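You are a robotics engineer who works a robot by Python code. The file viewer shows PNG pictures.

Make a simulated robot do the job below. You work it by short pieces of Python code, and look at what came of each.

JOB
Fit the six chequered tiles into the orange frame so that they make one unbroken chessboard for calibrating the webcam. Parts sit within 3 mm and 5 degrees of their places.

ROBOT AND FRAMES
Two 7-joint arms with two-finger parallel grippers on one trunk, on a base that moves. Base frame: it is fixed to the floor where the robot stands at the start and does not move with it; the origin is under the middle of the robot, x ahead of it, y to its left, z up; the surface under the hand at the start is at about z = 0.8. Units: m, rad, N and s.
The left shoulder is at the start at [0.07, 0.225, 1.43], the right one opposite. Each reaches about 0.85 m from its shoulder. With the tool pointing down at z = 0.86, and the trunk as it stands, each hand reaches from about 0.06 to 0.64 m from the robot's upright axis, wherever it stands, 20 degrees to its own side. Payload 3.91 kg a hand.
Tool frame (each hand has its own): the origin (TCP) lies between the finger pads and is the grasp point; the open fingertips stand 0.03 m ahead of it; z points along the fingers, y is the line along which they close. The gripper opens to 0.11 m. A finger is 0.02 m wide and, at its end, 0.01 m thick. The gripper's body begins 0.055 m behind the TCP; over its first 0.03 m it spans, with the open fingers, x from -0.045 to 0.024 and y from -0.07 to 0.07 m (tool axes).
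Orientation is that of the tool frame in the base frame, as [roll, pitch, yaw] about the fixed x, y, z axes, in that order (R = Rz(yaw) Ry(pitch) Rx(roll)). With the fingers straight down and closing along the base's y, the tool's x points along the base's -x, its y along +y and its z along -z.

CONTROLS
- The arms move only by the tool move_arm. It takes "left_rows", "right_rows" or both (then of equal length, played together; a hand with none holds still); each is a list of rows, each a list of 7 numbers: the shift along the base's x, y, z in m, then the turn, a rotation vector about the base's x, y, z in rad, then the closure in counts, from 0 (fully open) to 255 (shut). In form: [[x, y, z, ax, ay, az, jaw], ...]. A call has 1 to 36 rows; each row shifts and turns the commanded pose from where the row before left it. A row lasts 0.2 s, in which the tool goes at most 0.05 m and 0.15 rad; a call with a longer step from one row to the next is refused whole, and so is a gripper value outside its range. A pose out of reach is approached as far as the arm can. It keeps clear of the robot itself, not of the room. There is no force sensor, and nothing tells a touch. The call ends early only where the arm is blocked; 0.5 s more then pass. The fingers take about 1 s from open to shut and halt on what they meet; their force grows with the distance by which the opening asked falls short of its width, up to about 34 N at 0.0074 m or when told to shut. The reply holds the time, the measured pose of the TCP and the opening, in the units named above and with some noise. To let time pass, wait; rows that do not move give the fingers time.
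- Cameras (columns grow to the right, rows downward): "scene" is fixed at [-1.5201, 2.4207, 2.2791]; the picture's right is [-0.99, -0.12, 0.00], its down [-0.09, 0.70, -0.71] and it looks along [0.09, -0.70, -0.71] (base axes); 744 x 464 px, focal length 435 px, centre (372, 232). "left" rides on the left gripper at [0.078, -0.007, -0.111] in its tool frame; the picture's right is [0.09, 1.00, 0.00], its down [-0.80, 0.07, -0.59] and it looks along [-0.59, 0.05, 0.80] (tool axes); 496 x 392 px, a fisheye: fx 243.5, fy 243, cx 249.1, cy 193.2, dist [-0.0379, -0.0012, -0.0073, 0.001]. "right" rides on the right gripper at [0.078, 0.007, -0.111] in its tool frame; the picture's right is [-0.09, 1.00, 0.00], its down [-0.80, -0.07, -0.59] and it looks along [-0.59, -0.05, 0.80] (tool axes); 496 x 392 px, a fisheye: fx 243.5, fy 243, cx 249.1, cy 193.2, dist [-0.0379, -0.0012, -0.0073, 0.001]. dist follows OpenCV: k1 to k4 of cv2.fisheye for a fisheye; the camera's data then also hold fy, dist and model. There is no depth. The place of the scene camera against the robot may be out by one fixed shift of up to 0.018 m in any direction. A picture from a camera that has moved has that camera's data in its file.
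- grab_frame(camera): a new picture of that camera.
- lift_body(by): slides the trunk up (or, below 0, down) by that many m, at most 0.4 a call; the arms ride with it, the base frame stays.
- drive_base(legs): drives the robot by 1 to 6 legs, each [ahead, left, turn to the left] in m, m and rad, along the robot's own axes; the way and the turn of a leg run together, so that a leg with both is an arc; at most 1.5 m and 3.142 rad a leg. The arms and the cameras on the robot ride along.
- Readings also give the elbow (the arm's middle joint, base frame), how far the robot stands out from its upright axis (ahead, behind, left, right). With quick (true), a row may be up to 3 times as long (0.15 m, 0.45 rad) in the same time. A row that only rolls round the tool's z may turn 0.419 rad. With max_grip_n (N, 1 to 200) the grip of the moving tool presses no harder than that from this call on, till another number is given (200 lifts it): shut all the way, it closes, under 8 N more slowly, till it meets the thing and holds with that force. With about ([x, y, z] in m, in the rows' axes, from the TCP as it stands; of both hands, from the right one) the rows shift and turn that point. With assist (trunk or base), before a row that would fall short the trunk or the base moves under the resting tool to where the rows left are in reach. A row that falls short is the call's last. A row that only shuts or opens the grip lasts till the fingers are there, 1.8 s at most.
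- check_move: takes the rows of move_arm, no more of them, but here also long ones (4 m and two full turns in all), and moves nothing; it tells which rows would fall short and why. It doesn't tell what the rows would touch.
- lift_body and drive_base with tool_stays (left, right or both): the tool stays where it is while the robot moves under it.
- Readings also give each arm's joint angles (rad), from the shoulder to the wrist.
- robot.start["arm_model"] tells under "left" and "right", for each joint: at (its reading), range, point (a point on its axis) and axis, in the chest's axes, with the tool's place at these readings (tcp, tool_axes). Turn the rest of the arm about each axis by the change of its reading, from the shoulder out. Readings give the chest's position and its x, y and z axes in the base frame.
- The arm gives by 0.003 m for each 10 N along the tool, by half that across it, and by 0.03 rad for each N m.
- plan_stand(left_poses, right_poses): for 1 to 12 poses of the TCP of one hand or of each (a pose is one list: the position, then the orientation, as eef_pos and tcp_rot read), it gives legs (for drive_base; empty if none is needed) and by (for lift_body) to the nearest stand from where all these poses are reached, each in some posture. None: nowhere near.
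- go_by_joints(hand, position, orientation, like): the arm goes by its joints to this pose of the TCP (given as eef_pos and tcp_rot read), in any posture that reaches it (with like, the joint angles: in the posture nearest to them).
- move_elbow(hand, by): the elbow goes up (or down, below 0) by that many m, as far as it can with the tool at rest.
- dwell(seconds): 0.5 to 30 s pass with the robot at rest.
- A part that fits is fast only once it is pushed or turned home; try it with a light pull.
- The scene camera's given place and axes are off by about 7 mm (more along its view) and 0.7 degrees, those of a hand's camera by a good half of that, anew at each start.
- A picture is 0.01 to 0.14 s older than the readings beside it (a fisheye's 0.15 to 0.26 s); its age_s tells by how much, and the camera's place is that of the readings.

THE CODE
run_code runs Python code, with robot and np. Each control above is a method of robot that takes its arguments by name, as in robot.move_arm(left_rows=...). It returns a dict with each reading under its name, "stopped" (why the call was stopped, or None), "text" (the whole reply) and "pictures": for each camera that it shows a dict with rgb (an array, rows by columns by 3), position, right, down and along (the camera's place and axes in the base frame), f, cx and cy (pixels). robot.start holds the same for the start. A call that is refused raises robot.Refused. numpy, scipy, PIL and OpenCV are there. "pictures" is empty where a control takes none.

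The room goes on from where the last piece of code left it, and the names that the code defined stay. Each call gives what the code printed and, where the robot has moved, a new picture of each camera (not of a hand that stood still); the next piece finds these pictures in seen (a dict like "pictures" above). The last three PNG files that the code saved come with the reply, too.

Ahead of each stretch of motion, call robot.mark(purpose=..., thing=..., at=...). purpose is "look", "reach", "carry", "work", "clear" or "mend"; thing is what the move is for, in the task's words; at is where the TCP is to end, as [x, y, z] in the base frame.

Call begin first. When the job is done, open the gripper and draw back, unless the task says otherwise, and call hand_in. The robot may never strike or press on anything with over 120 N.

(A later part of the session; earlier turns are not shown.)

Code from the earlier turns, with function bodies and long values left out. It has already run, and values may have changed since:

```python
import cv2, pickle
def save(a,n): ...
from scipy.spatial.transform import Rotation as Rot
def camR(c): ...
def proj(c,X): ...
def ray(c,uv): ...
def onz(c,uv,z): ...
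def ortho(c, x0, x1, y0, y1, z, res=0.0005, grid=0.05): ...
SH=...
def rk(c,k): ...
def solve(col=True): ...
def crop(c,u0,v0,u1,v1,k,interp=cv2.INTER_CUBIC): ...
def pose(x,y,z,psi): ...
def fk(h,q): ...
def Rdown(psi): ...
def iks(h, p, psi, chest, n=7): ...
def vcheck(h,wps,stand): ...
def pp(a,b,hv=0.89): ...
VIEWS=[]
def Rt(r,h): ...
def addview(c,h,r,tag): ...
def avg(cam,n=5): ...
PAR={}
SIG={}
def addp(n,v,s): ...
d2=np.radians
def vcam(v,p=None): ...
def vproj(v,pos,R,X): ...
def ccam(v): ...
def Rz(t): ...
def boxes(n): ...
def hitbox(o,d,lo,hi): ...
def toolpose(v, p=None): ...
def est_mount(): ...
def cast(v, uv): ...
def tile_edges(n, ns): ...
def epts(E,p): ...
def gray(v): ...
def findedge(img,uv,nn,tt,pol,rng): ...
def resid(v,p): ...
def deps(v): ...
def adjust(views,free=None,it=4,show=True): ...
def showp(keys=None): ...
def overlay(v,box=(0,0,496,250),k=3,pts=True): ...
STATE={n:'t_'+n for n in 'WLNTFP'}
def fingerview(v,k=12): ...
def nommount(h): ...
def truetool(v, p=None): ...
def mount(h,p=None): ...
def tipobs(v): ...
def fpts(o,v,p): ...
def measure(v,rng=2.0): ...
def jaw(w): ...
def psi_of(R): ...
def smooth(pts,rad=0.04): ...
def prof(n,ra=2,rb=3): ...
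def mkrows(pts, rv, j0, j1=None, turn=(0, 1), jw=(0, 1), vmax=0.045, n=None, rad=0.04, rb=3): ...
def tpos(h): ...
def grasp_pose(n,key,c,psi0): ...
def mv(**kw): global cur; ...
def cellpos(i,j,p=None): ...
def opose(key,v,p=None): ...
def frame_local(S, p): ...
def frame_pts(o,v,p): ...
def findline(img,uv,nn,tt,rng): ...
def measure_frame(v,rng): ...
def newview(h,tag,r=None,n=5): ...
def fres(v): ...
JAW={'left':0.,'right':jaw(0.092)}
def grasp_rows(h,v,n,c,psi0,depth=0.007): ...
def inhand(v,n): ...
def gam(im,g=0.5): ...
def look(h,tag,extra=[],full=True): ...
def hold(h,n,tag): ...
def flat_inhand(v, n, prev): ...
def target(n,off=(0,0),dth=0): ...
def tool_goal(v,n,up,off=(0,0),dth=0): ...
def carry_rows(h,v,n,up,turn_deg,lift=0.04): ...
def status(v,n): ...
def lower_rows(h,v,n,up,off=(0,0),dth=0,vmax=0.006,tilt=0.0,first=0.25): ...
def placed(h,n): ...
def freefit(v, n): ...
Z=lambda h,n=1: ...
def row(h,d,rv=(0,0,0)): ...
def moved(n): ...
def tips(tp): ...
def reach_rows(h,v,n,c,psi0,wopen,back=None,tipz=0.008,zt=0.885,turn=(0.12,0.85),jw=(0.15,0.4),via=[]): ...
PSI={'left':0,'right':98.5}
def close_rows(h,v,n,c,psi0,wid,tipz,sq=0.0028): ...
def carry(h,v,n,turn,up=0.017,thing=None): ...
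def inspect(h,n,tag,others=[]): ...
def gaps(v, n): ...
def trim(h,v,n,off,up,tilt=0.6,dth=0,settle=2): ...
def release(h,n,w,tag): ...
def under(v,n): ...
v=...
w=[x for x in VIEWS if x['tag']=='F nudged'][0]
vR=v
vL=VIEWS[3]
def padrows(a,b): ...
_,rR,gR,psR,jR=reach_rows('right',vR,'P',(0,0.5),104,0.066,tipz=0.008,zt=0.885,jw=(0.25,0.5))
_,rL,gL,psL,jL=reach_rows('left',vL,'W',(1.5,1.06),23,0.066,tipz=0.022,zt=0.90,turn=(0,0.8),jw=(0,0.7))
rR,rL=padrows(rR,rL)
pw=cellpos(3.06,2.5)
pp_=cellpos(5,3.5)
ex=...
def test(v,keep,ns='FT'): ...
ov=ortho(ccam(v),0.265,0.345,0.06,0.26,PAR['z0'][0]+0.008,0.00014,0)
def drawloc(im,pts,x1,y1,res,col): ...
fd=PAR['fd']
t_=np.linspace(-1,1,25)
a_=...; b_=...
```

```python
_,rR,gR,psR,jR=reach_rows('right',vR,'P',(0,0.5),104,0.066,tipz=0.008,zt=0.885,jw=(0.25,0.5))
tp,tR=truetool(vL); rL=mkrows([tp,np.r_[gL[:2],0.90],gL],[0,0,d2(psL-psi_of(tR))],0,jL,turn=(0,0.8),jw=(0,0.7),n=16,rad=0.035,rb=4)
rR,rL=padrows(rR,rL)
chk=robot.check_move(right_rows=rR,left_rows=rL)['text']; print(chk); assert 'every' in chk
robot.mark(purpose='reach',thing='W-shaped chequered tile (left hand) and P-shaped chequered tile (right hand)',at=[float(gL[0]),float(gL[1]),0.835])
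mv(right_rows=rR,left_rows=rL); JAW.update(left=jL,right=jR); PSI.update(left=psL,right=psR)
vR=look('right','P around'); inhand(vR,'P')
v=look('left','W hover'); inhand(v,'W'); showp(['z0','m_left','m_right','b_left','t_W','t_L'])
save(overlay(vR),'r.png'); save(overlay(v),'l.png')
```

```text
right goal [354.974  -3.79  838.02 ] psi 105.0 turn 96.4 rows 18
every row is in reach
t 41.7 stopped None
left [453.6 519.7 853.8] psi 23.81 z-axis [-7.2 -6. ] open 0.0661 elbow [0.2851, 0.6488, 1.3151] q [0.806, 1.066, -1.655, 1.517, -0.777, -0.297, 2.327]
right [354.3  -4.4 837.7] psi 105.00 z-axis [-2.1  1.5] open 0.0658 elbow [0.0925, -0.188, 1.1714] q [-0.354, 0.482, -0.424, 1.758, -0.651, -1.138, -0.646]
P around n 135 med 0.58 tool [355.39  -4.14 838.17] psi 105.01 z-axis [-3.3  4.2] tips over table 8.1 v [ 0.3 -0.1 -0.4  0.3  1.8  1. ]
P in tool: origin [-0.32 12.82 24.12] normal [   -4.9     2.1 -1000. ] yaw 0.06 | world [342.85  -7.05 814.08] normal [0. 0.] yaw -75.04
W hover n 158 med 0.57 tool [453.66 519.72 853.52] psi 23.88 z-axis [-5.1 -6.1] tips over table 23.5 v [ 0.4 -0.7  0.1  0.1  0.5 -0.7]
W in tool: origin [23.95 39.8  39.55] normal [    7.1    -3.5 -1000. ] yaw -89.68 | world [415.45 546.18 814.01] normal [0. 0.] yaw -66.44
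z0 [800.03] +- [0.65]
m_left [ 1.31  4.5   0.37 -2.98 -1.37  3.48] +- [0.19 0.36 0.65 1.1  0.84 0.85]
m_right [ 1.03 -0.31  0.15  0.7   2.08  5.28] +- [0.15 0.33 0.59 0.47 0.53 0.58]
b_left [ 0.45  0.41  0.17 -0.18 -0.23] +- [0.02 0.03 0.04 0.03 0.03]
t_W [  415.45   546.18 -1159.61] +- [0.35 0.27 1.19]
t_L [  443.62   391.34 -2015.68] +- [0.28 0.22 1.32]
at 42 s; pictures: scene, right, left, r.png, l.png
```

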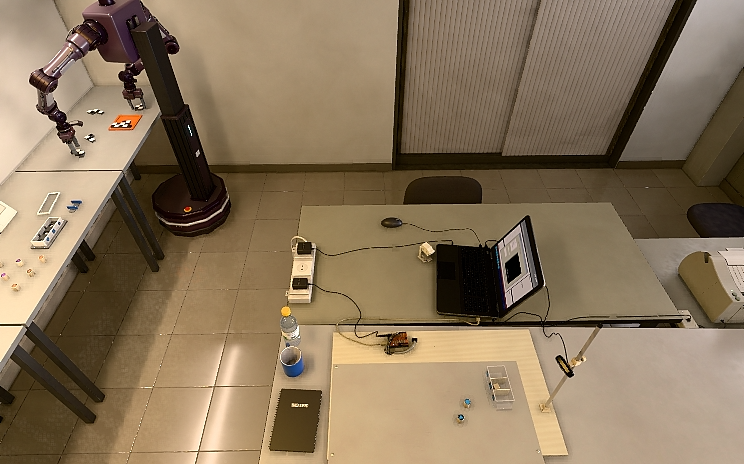

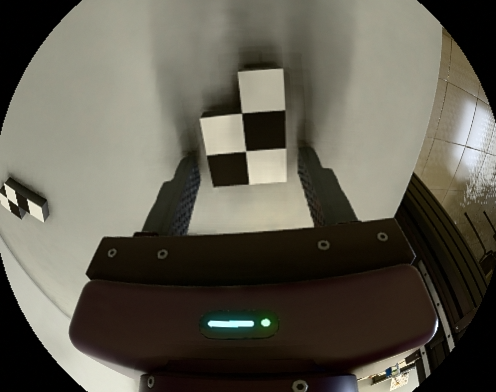

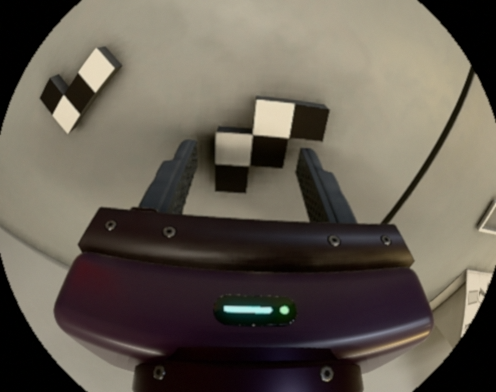

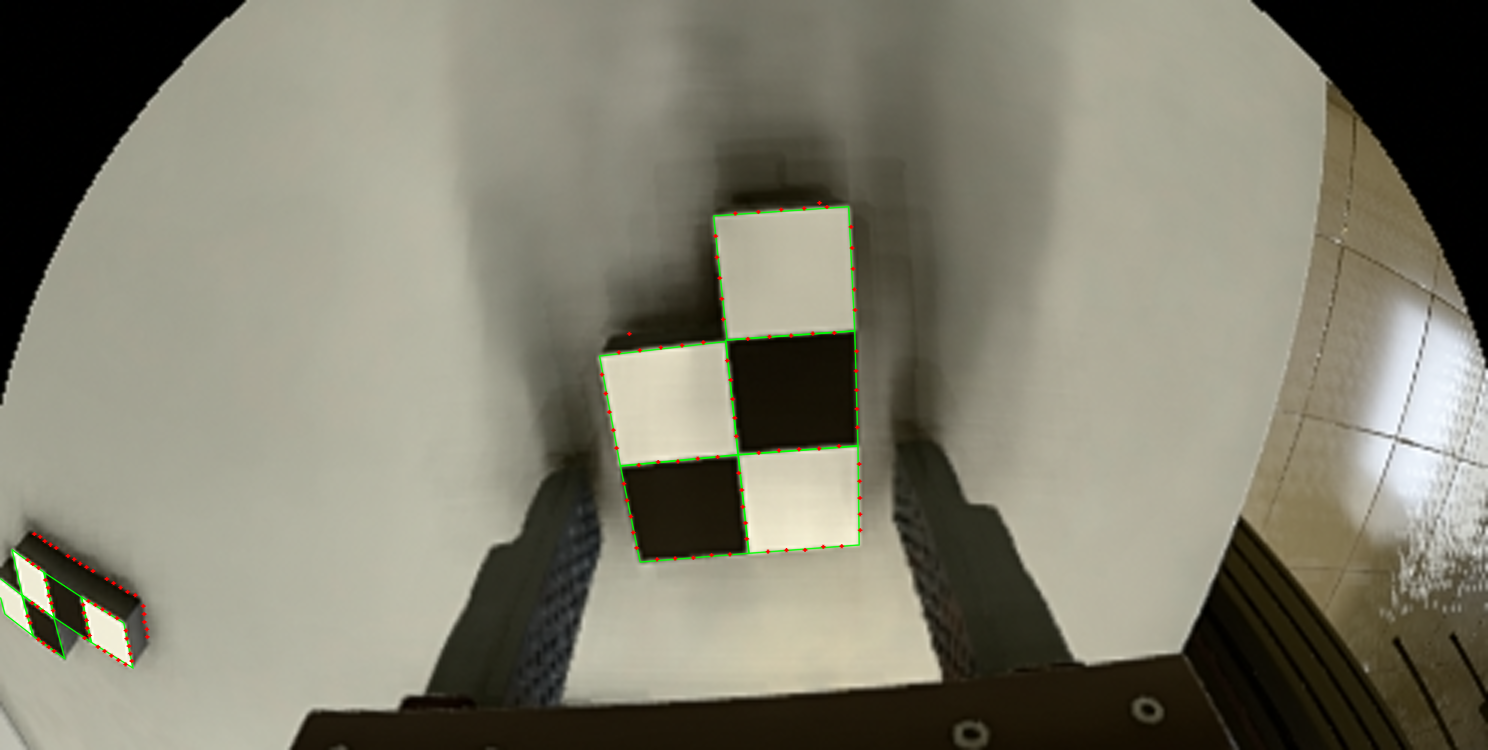

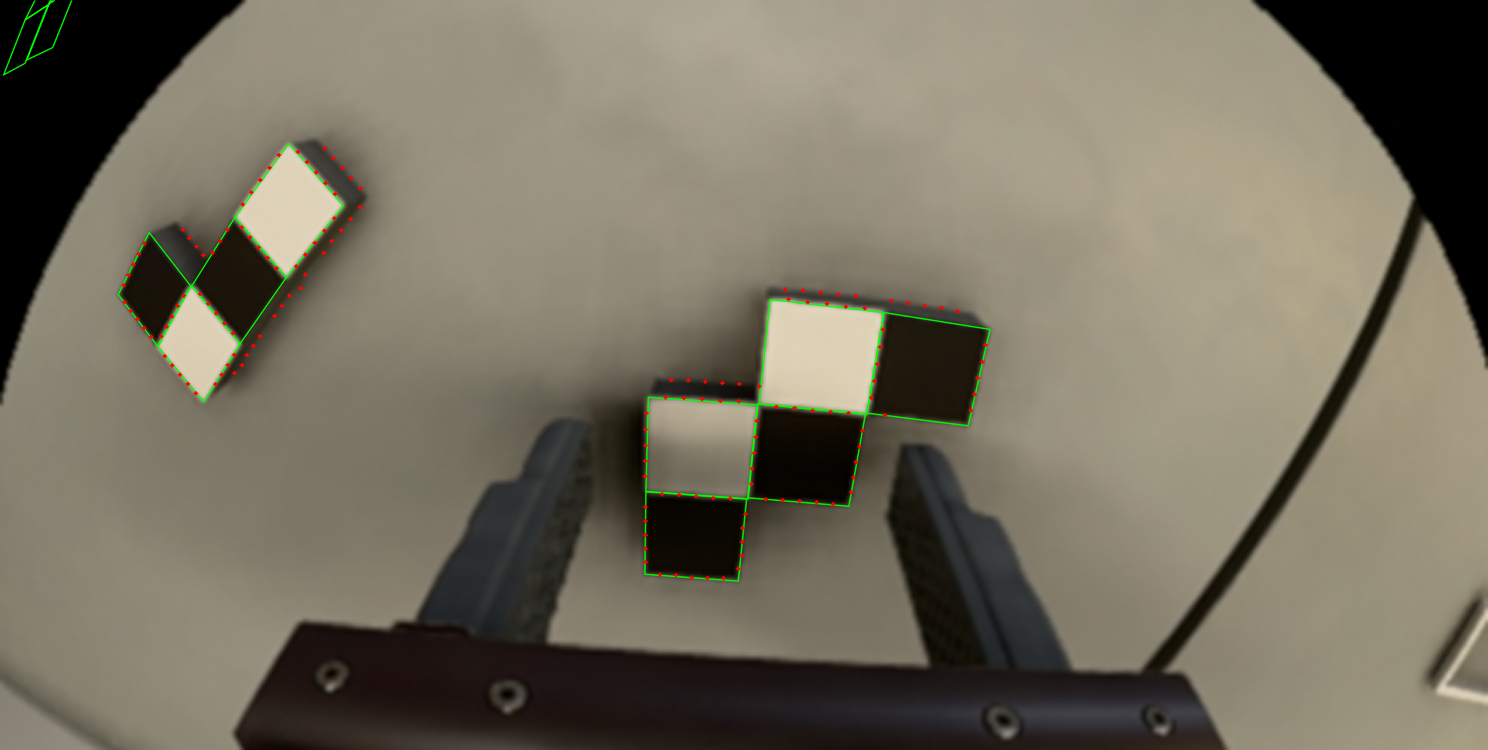

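```python
p,psi=grasp_pose('W','t_W',(1.5,1.06),23); tp,tR=truetool(v); goal=np.r_[p[:2],PAR['z0'][0]+0.03+0.0046]; d=goal-tp
rv=Rot.from_matrix(Rdown(psi)@tR.T).as_rotvec(); rv[:2]*=0.8; print(d*1000,rv*1000)
js=[jL,jL,round(jaw(0.060)),round(jaw(0.0535)),round(jaw(0.0493-0.003))]
rows=[[d[0],d[1],d[2]*0.25,*rv,js[0]],[0,0,d[2]*0.42,0,0,0,js[1]],[0,0,d[2]*0.25,0,0,0,js[2]],[0,0,d[2]*0.08,0,0,0,js[3]],[0,0,0,0,0,0,js[4]],[0,0,0,0,0,0,js[4]]]
rows=[[float(x) for x in r] for r in rows]
robot.mark(purpose='reach',thing='W-shaped chequered tile',at=[float(x) for x in goal])
mv(left_rows=rows); JAW['left']=js[4]
v=hold('left','W','W grip'); inhand(v,'W'); flat_inhand(v,'W','t_W'); tp,tR=truetool(v); print(tp*1000,tR[:2,2]*1000,tips(tp))
save(overlay(v,(150,70,350,230),7),'r.png')
```

```text
[  1.064   2.676 -18.895] [ 4.829 -4.1   -5.617]
t 43.8 stopped None
left [453.7 523.  835.9] psi 23.30 z-axis [5.7 1.8] open 0.049 elbow [0.2864, 0.6418, 1.3068] q [0.775, 1.03, -1.663, 1.454, -0.724, -0.293, 2.29]
W in tool: origin [25.54 37.53 21.55] normal [   -8.7     3.9 -1000. ] yaw -90.00 | world [415.35 547.08 813.69] normal [0.4 6.1] yaw -66.62
flat - free [-0.09  0.02  0.01  0.43  5.95 -2.81]
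W in tool: origin [25.49 37.48 21.54] normal [   -5.9    -0.9 -1000. ] yaw -90.10 | world [415.36 547.   813.96] normal [0. 0.] yaw -66.51
[453.504 522.683 835.687] [5.749 1.482] 0.00570138068525794
at 44 s; pictures: scene, left, r.png
```

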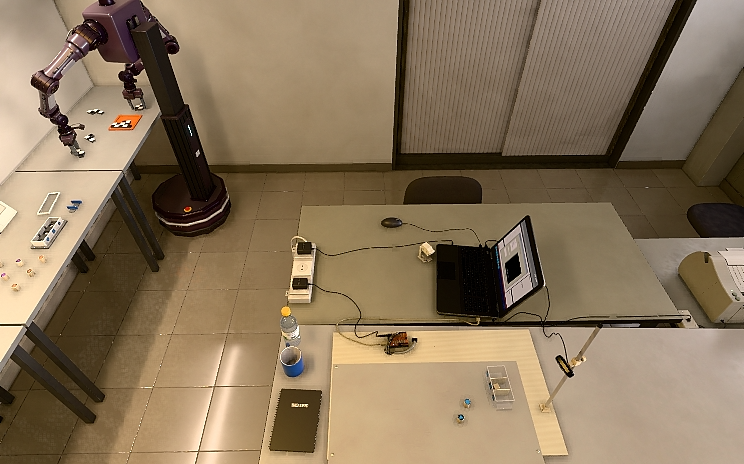

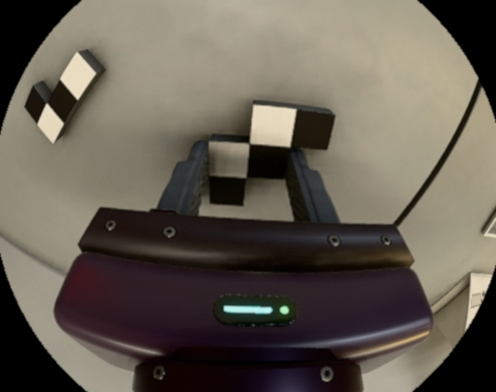

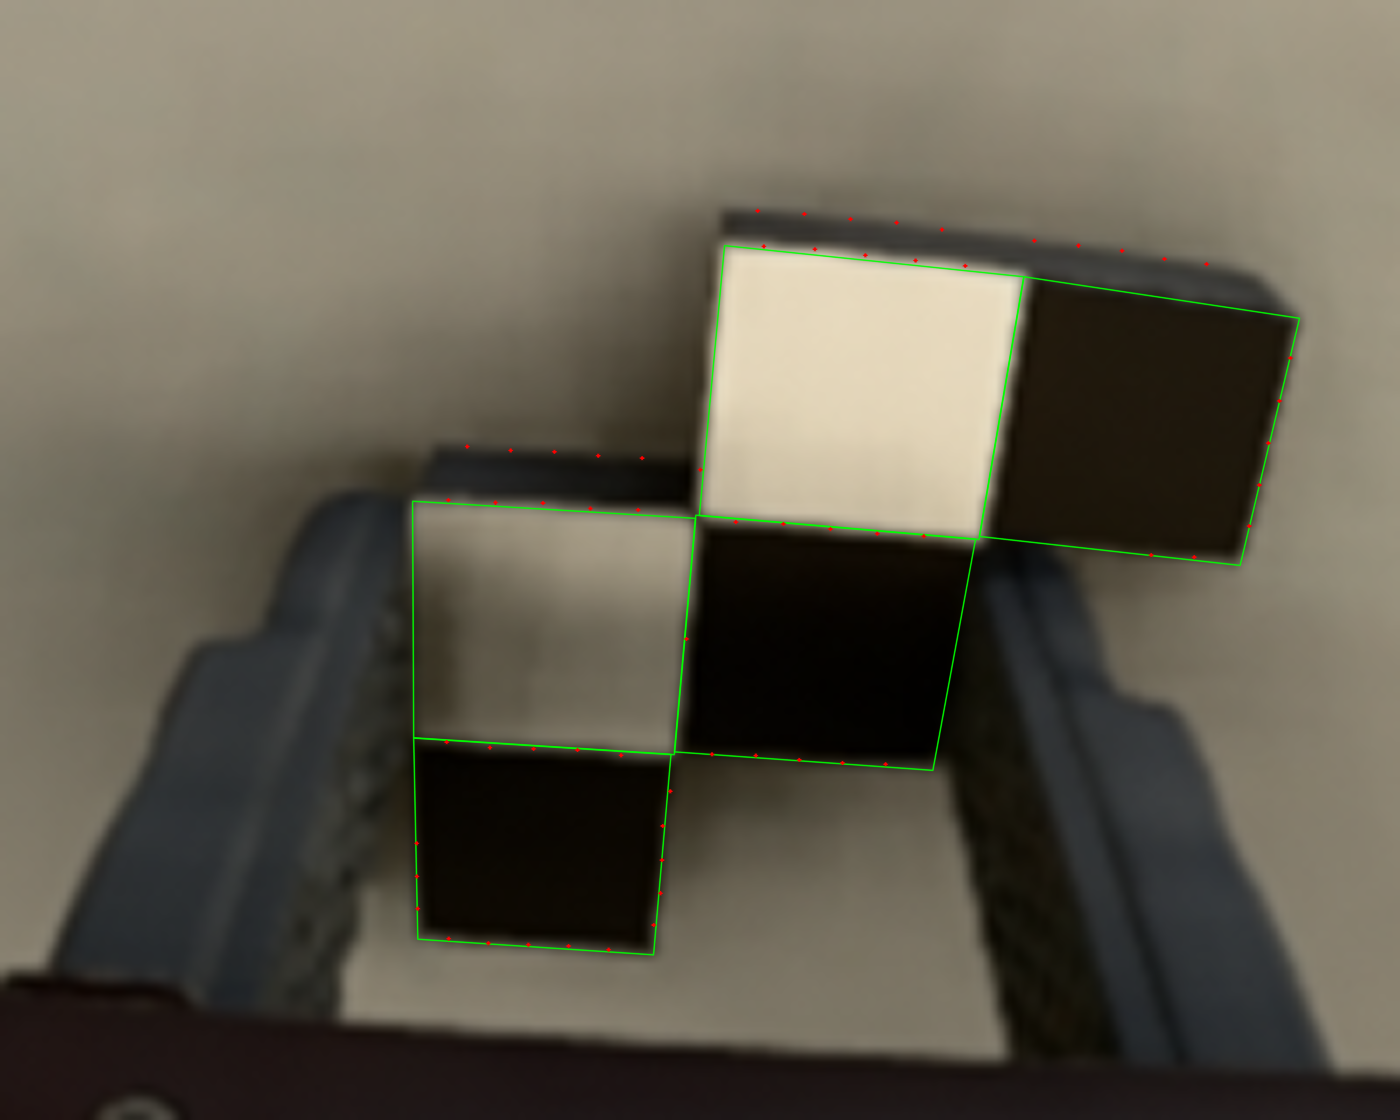

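```python
def carry(h,v,n,turn,off=(0,0),up=0.017,pre=[],other=None,settle=3):
    tp,tR,goal,D=tool_goal(v,n,up,off)
    yaw=np.arctan2(D[1,0],D[0,0]); yaw+=2*np.pi*round((d2(turn)-yaw)/(2*np.pi)); zt=max(tp[2]+0.04,goal[2]+0.018)
    rows=mkrows([tp,np.r_[tp[:2],zt],np.r_[goal[:2],zt],goal],[0,0,yaw],JAW[h],turn=(0.08,0.92),rad=0.04,vmax=0.04,rb=4)+Z(h,settle)
    print('goal',goal*1000,'turn %.1f'%np.degrees(yaw),'rows',len(rows))
    kw={h+'_rows':rows}
    if other is not None:
        a_,b_=padrows(rows,other); kw={h+'_rows':a_,('left' if h=='right' else 'right')+'_rows':b_}
    chk=robot.check_move(**kw)['text']; print(chk); assert 'every' in chk
    robot.mark(purpose='carry',thing=n+'-shaped chequered tile',at=[float(goal[0]),float(goal[1]),float(goal[2]-up+0.001)])
    mv(**kw); PSI[h]+=np.degrees(yaw)
carry('left',v,'W',-105,off=(0.0006,0.0014))
SIG['h_W'][:]=[.001,.001,.0003,.008,.008,.008]
v=inspect('left','W','W over'); gaps(v,'W');
```

```text
goal [372.306 154.67  856.678] turn -105.1 rows 20
every row is in reach
t 48.5 stopped None
left [373.2 155.5 855.8] psi -81.85 z-axis [ 6.8 -1. ] open 0.049 elbow [0.4032, 0.418, 1.2424] q [0.916, 0.154, -1.939, 1.471, -1.018, -0.604, 1.414]
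W over n 214 med 0.58 tool [373.42 153.4  857.06] psi -81.88 z-axis [ 3.5 -5.8] tips over table 27.3 v [ 0.3 -0.5  0.8 -1.1  2.4 -2.1]
slip [ 0.04 -0.03 -0.09  0.49 -1.06 -2.83]
W offset u,v,z of underside: mean [ 2.2   2.45 17.66] yaw mrad -3.9 tilt [-2.  -0.9] z range [17.6 17.7]
T offset u,v,z of underside: mean [-0.33 -0.13  0.  ] yaw mrad -1.0 tilt [0. 0.] z range [0. 0.]
F offset u,v,z of underside: mean [0.07 0.94 0.  ] yaw mrad -0.1 tilt [0. 0.] z range [0. 0.]
W over left otop1:-0.05(7) otop2:0.23(4) otop3:0.11(11) iline0:0.05(5) iline3:0.12(8) blk1:-0.36(5) blk2:-0.36(5) screw1:[-0.37 -0.32] screw2:[-0.04 -0.09]
z0 [799.75] +- [0.63]
h [13.99] +- [0.02]
g [0.3] +- [0.01]
fr [  356.64   166.01 -1424.38] +- [0.19 0.17 0.7 ]
fl [4.] +- [0.02]
fd [ 7.99  0.34 88.73 76.39 76.23 81.97 59.83 10.12] +- [0.03 0.03 0.07 0.06 0.07 0.08 0.07 0.13]
gaps W {'+vrim': -1.94, '-uF': 2.61, '-vF': 2.14}
at 49 s; pictures: scene, left, r.png, c.png
```

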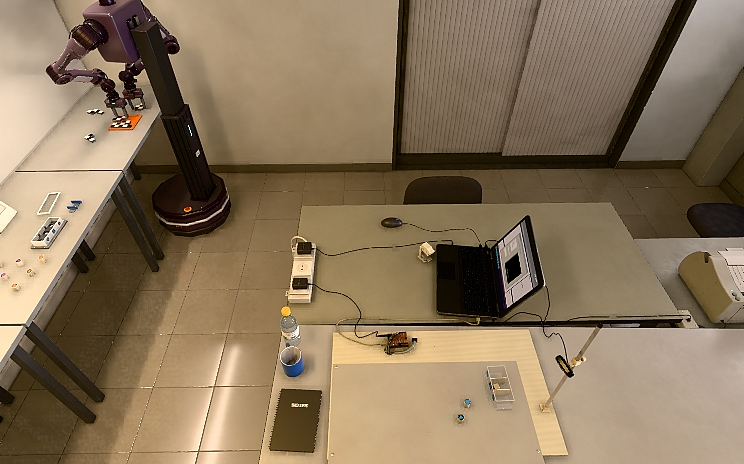

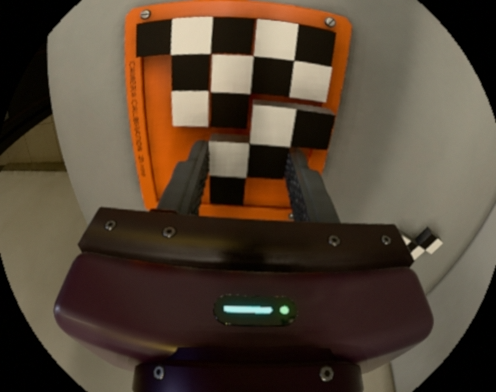

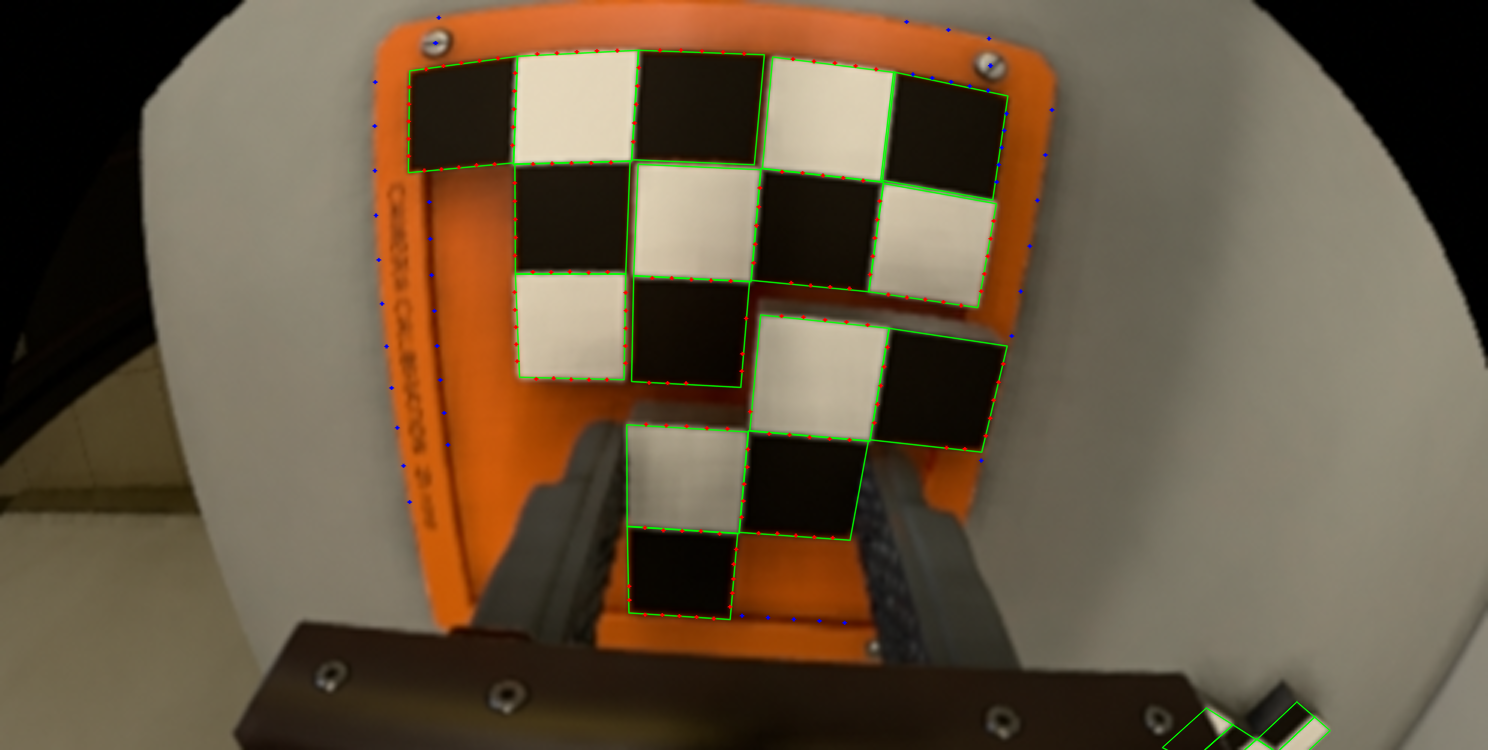

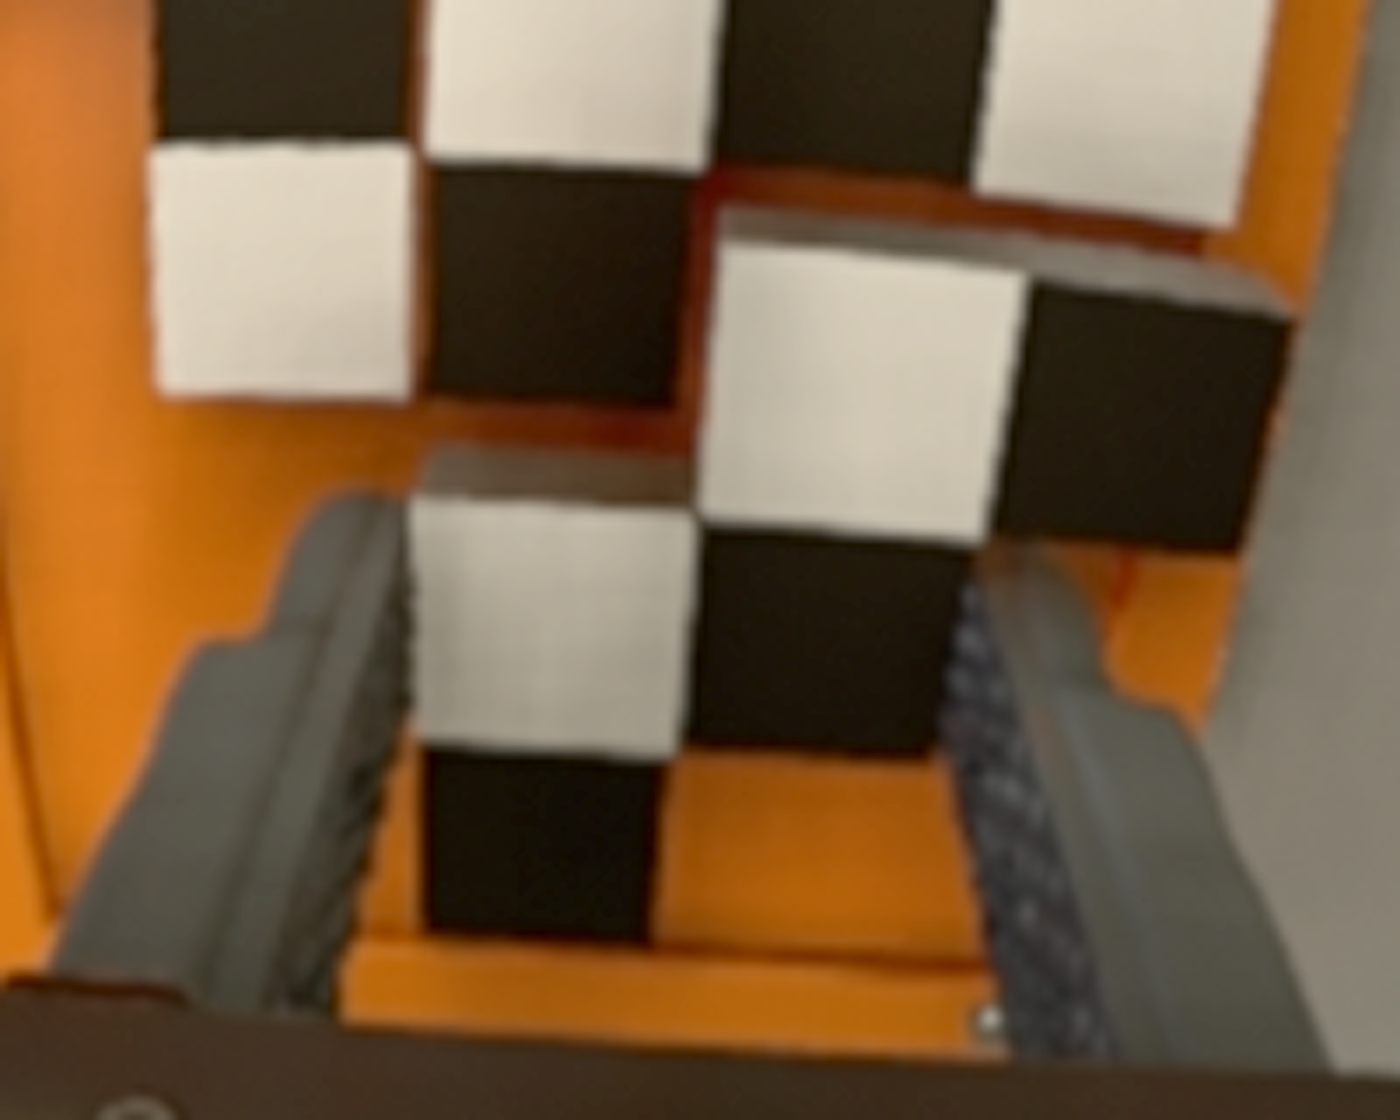

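```python
_fe=findedge
def setgamma(gm):
    global findedge
    def fe(img,uv,nn,tt,pol,rng):
        s0,pk=_fe(img,uv,nn,tt,pol,rng)
        if gm!=1 and img.min()>=0: s0,_=_fe(255*(img/255)**gm,uv,nn,tt,pol,rng)
        return s0,pk
    findedge=fe
sv={k:x.copy() for k,x in PAR.items()}
for gm in (1,1.6,2.2):
    setgamma(gm)
    for _ in range(2):
        for w in VIEWS: measure(w,2.0)
        adjust(VIEWS,it=2,show=False)
    print('gamma',gm,'med',[round(float(np.median(np.abs(np.concatenate([resid(w,PAR) for w in VIEWS if w['hand']==h])))),3) for h in ('left','right')])
    showp(['b_left','b_right','g','fd','bf']); status(v,'W'); status(v,'F'); status(v,'T')
```

```text
gamma 1 med [0.462, 0.449]
b_left [ 0.45  0.42  0.18 -0.17 -0.29] +- [0.01 0.03 0.03 0.02 0.03]
b_right [ 0.21  0.26  0.15 -0.07 -0.43] +- [0.01 0.02 0.02 0.02 0.02]
g [0.3] +- [0.01]
fd [ 7.99  0.33 88.73 76.39 76.23 81.98 59.8  10.29] +- [0.03 0.03 0.07 0.06 0.07 0.07 0.07 0.13]
bf [ 0.2  -0.06 -0.04  0.05] +- [0.05 0.08 0.03 0.05]
W offset u,v,z of underside: mean [ 2.17  2.44 17.66] yaw mrad -3.6 tilt [-2.1 -0.8] z range [17.6 17.7]
F offset u,v,z of underside: mean [0.04 0.92 0.  ] yaw mrad 0.1 tilt [0. 0.] z range [0. 0.]
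T offset u,v,z of underside: mean [-0.34 -0.15  0.  ] yaw mrad -1.1 tilt [0. 0.] z range [0. 0.]
gamma 1.6 med [0.487, 0.453]
b_left [ 0.13  0.21  0.1   0.13 -0.12] +- [0.01 0.03 0.03 0.02 0.03]
b_right [ 0.04  0.15  0.12  0.11 -0.32] +- [0.01 0.02 0.02 0.02 0.02]
g [0.34] +- [0.01]
fd [ 8.01  0.33 88.64 76.34 76.18 81.95 59.77 10.29] +- [0.03 0.03 0.07 0.06 0.07 0.07 0.07 0.13]
bf [ 0.25 -0.13  0.13  0.08] +- [0.05 0.08 0.03 0.05]
W offset u,v,z of underside: mean [ 2.23  2.47 17.63] yaw mrad -2.6 tilt [-5.4 -6. ] z range [17.5 17.7]
F offset u,v,z of underside: mean [0.05 0.93 0.  ] yaw mrad 0.7 tilt [0. 0.] z range [0. 0.]
T offset u,v,z of underside: mean [-0.32 -0.15  0.  ] yaw mrad -0.9 tilt [0. 0.] z range [0. 0.]
gamma 2.2 med [0.521, 0.511]
b_left [-0.07  0.06  0.02  0.34  0.02] +- [0.01 0.03 0.03 0.02 0.03]
b_right [-0.08  0.07  0.08  0.25 -0.23] +- [0.01 0.02 0.02 0.02 0.02]
g [0.36] +- [0.01]
fd [ 8.03  0.33 88.6  76.32 76.15 81.93 59.75 10.31] +- [0.03 0.03 0.07 0.06 0.07 0.08 0.07 0.13]
bf [ 0.27 -0.19  0.26  0.08] +- [0.05 0.08 0.03 0.05]
W offset u,v,z of underside: mean [ 2.24  2.49 17.65] yaw mrad -2.0 tilt [-6.1 -7.9] z range [17.5 17.8]
F offset u,v,z of underside: mean [0.05 0.94 0.  ] yaw mrad 0.9 tilt [0. 0.] z range [0. 0.]
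T offset u,v,z of underside: mean [-0.31 -0.17  0.  ] yaw mrad -0.8 tilt [0. 0.] z range [0. 0.]
at 49 s; pictures: none, as the robot has not moved
```

```python
setgamma(1.4)
for w in VIEWS: measure(w,2.0)
adjust(VIEWS,it=3,show=False)
def look(h,tag,extra=[],full=True):
    v=newview(h,tag)
    for rng in (5,3,2):
        measure(v,rng); adjust([v],free=['v_%d'%v['id']]+extra,show=False)
    if full: adjust(VIEWS,it=2,show=False)
    r=resid(v,PAR); tp,tR=truetool(v)
    print(tag,'n',len(r),'med %.2f'%np.median(np.abs(r)),'tool',np.round(tp*1000,2),'psi %.2f'%psi_of(tR),'z-axis',np.round(tR[:2,2]*1000,1),'tips over table %.1f'%((tp[2]-0.03-PAR['z0'][0])*1000),'v',np.round(PAR['v_%d'%v['id']]*1000,1))
    return v
goal=trim('left',v,'W',(0.0007,0.0014),0.006,settle=3,tilt=0.5)
v=inspect('left','W','W low'); gaps(v,'W');
```

```text
shift [ -1.16   1.25 -11.64] rv [2.  2.8 2.9] dz rows [-1.9 -4.5 -4.  -1.3]
t 50.0 stopped None
left [372.7 155.4 845.8] psi -81.80 z-axis [-4.3 -2.6] open 0.049 elbow [0.3998, 0.4177, 1.2403] q [0.899, 0.145, -1.95, 1.433, -0.988, -0.59, 1.381]
W low n 193 med 0.63 tool [372.62 156.01 844.63] psi -81.92 z-axis [-6.  -2.9] tips over table 15.0 v [ 0.4 -0.2  1.4 -0.1  1.1 -2.4]
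slip [-0.01  0.01  0.06  0.05 -1.9   4.74]
W offset u,v,z of underside: mean [-0.61  1.76  5.31] yaw mrad -4.5 tilt [3.3 4.4] z range [5.2 5.4]
T offset u,v,z of underside: mean [-0.21 -0.25  0.  ] yaw mrad -0.7 tilt [0. 0.] z range [0. 0.]
F offset u,v,z of underside: mean [0.04 0.81 0.  ] yaw mrad 0.7 tilt [0. 0.] z range [0. 0.]
W low left otop1:-0.01(8) otop2:0.28(6) otop3:0.00(11) iline3:0.03(8) blk1:-0.59(5) blk2:-0.12(5) screw1:[-0.44 -0.54] screw2:[ 0.   -0.09]
z0 [799.62] +- [0.61]
h [13.98] +- [0.02]
g [0.32] +- [0.01]
fr [  356.62   166.05 -1424.1 ] +- [0.18 0.16 0.68]
fl [4.] +- [0.02]
fd [ 8.01  0.33 88.57 76.31 76.14 81.87 59.85 10.31] +- [0.03 0.03 0.07 0.06 0.07 0.07 0.06 0.12]
gaps W {'+vrim': -1.27, '-uF': -0.19, '-vF': 1.6}
at 50 s; pictures: scene, left, r.png, c.png
```

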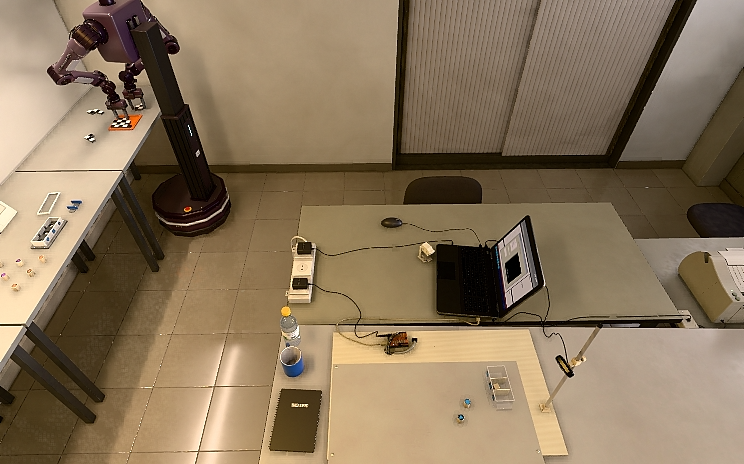

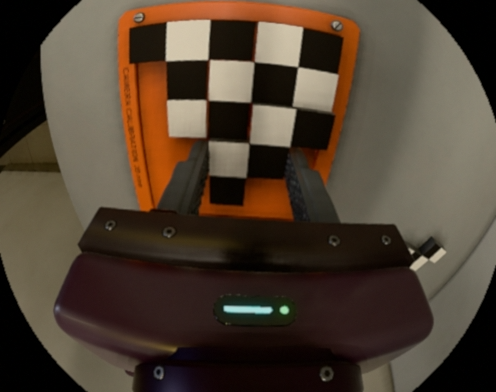

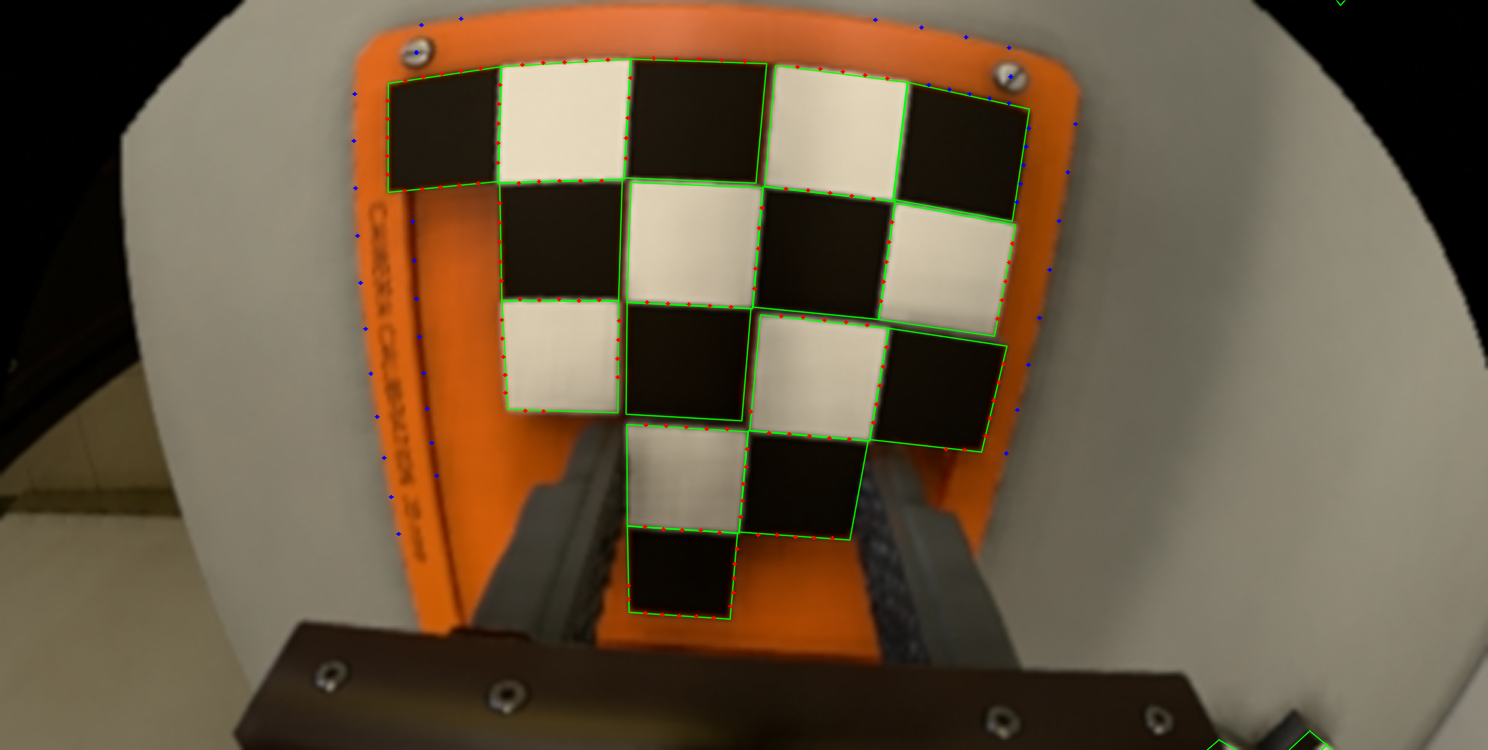

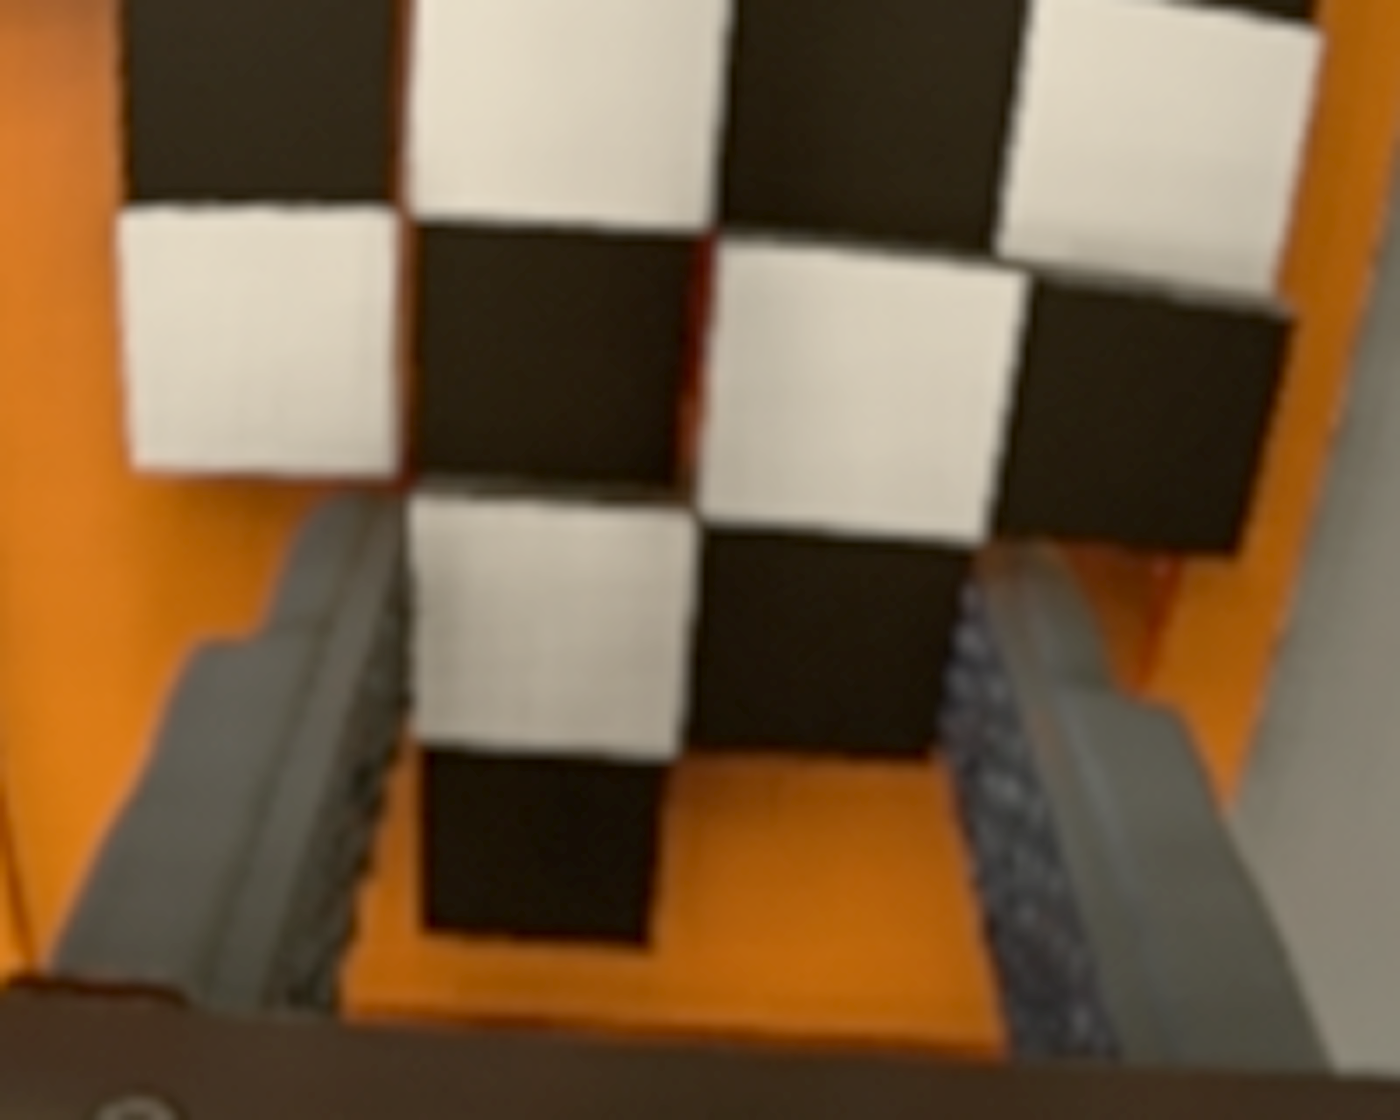

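```python
def rekey(v,ns):
    ks=[]
    for n in ns: k=moved(n); v['objs'][n]=k; ks.append(k)
    for _ in range(2):
        measure(v,2); adjust([v],free=['v_%d'%v['id']]+ks,show=False)
    adjust(VIEWS,it=2,show=False)
rekey(v,'FT')
for n in 'WFT': status(v,n)
for n in 'FT': status(VIEWS[-2],n)
gaps(v,'W'); gaps(v,'F'); fres(v); print(truetool(v)[0]*1000,truetool(VIEWS[-2])[0]*1000)
```

```text
W offset u,v,z of underside: mean [-0.67  1.65  5.21] yaw mrad -3.0 tilt [2.8 3. ] z range [5.2 5.3]
F offset u,v,z of underside: mean [-0.14  0.56  0.  ] yaw mrad -2.9 tilt [0. 0.] z range [0. 0.]
T offset u,v,z of underside: mean [-0.14 -0.4   0.  ] yaw mrad -0.6 tilt [0. 0.] z range [0. 0.]
F offset u,v,z of underside: mean [0.08 0.91 0.  ] yaw mrad 0.3 tilt [0. 0.] z range [0. 0.]
T offset u,v,z of underside: mean [-0.27 -0.16  0.  ] yaw mrad -0.8 tilt [0. 0.] z range [0. 0.]
gaps W {'+vrim': -1.12, '-uF': 0.1, '-vF': 1.86}
gaps F {'+vB': -0.03, '+vrim': 0.03, '-uB': 0.55, '-uT': 0.54, '-urim': 0.47, '-vT': 1.52}
W low left otop1:0.21(8) otop2:0.22(6) otop3:0.01(11) iline3:0.02(8) blk1:-0.18(5) blk2:-0.24(5) screw1:[-0.06 -0.27] screw2:[ 0.21 -0.25]
[372.486 156.041 844.52 ] [373.412 153.379 856.798]
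at 50 s; pictures: none, as the robot has not moved
```

```python
def settle_in(h,v,n,off,up,settle=2,dth=0):
    rows,goal=lower_rows(h,v,n,up,off=off,tilt=0,dth=dth,vmax=0.005); d=np.array(rows)[:,:3].sum(0); rv=np.array(rows)[:,3:6].sum(0)
    rows=[row(h,[d[0],d[1],0],rv),row(h,[0,0,d[2]*0.12]),row(h,[0,0,d[2]*0.5]),row(h,[0,0,d[2]*0.38])]+Z(h,settle)
    mv(**{h+'_rows':rows}); return goal
goal=settle_in('left',v,'W',(-0.0003,-0.0001),0.0004)
v=inspect('left','W','W in',[moved('F')]); gaps(v,'W');
```

```text
shift [-1.66 -0.64 -4.81] rv [-0. -0.  3.] dz rows [-2.8 -2. ]
t 51.3 stopped None
left [371.4 154.9 839.3] psi -81.91 z-axis [-6.4 -1.9] open 0.049 elbow [0.3978, 0.4134, 1.2378] q [0.904, 0.134, -1.974, 1.421, -0.967, -0.578, 1.386]
W in n 181 med 0.50 tool [370.8  155.64 839.29] psi -81.82 z-axis [-5.  -3.4] tips over table 9.6 v [-0.5  0.9  0.6  0.6  0.2 -1.3]
slip [-0.   -0.01  0.04 -0.05 -0.65  1.1 ]
W offset u,v,z of underside: mean [-0.68 -0.09  0.05] yaw mrad -3.1 tilt [3.2 3.4] z range [0.  0.1]
T offset u,v,z of underside: mean [-0.11 -0.37  0.  ] yaw mrad 0.2 tilt [0. 0.] z range [0. 0.]
F offset u,v,z of underside: mean [-0.14  0.54  0.  ] yaw mrad -3.0 tilt [0. 0.] z range [0. 0.]
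W in left otop1:0.20(8) otop2:0.23(6) otop3:0.03(11) iline3:-0.03(8) blk1:-0.08(5) blk2:-0.18(5) screw1:[-0.   -0.21] screw2:[ 0.18 -0.23]
z0 [799.72] +- [0.61]
h [13.98] +- [0.02]
g [0.31] +- [0.01]
fr [  356.61   165.98 -1423.78] +- [0.17 0.16 0.68]
fl [3.99] +- [0.02]
fd [ 8.02  0.29 88.5  76.22 76.07 81.79 59.82 10.43] +- [0.03 0.03 0.06 0.06 0.07 0.06 0.06 0.12]
gaps W {'+vrim': 0.6, '-uF': 0.08, '-vF': 0.13}
at 51 s; pictures: scene, left, r.png, c.png
```

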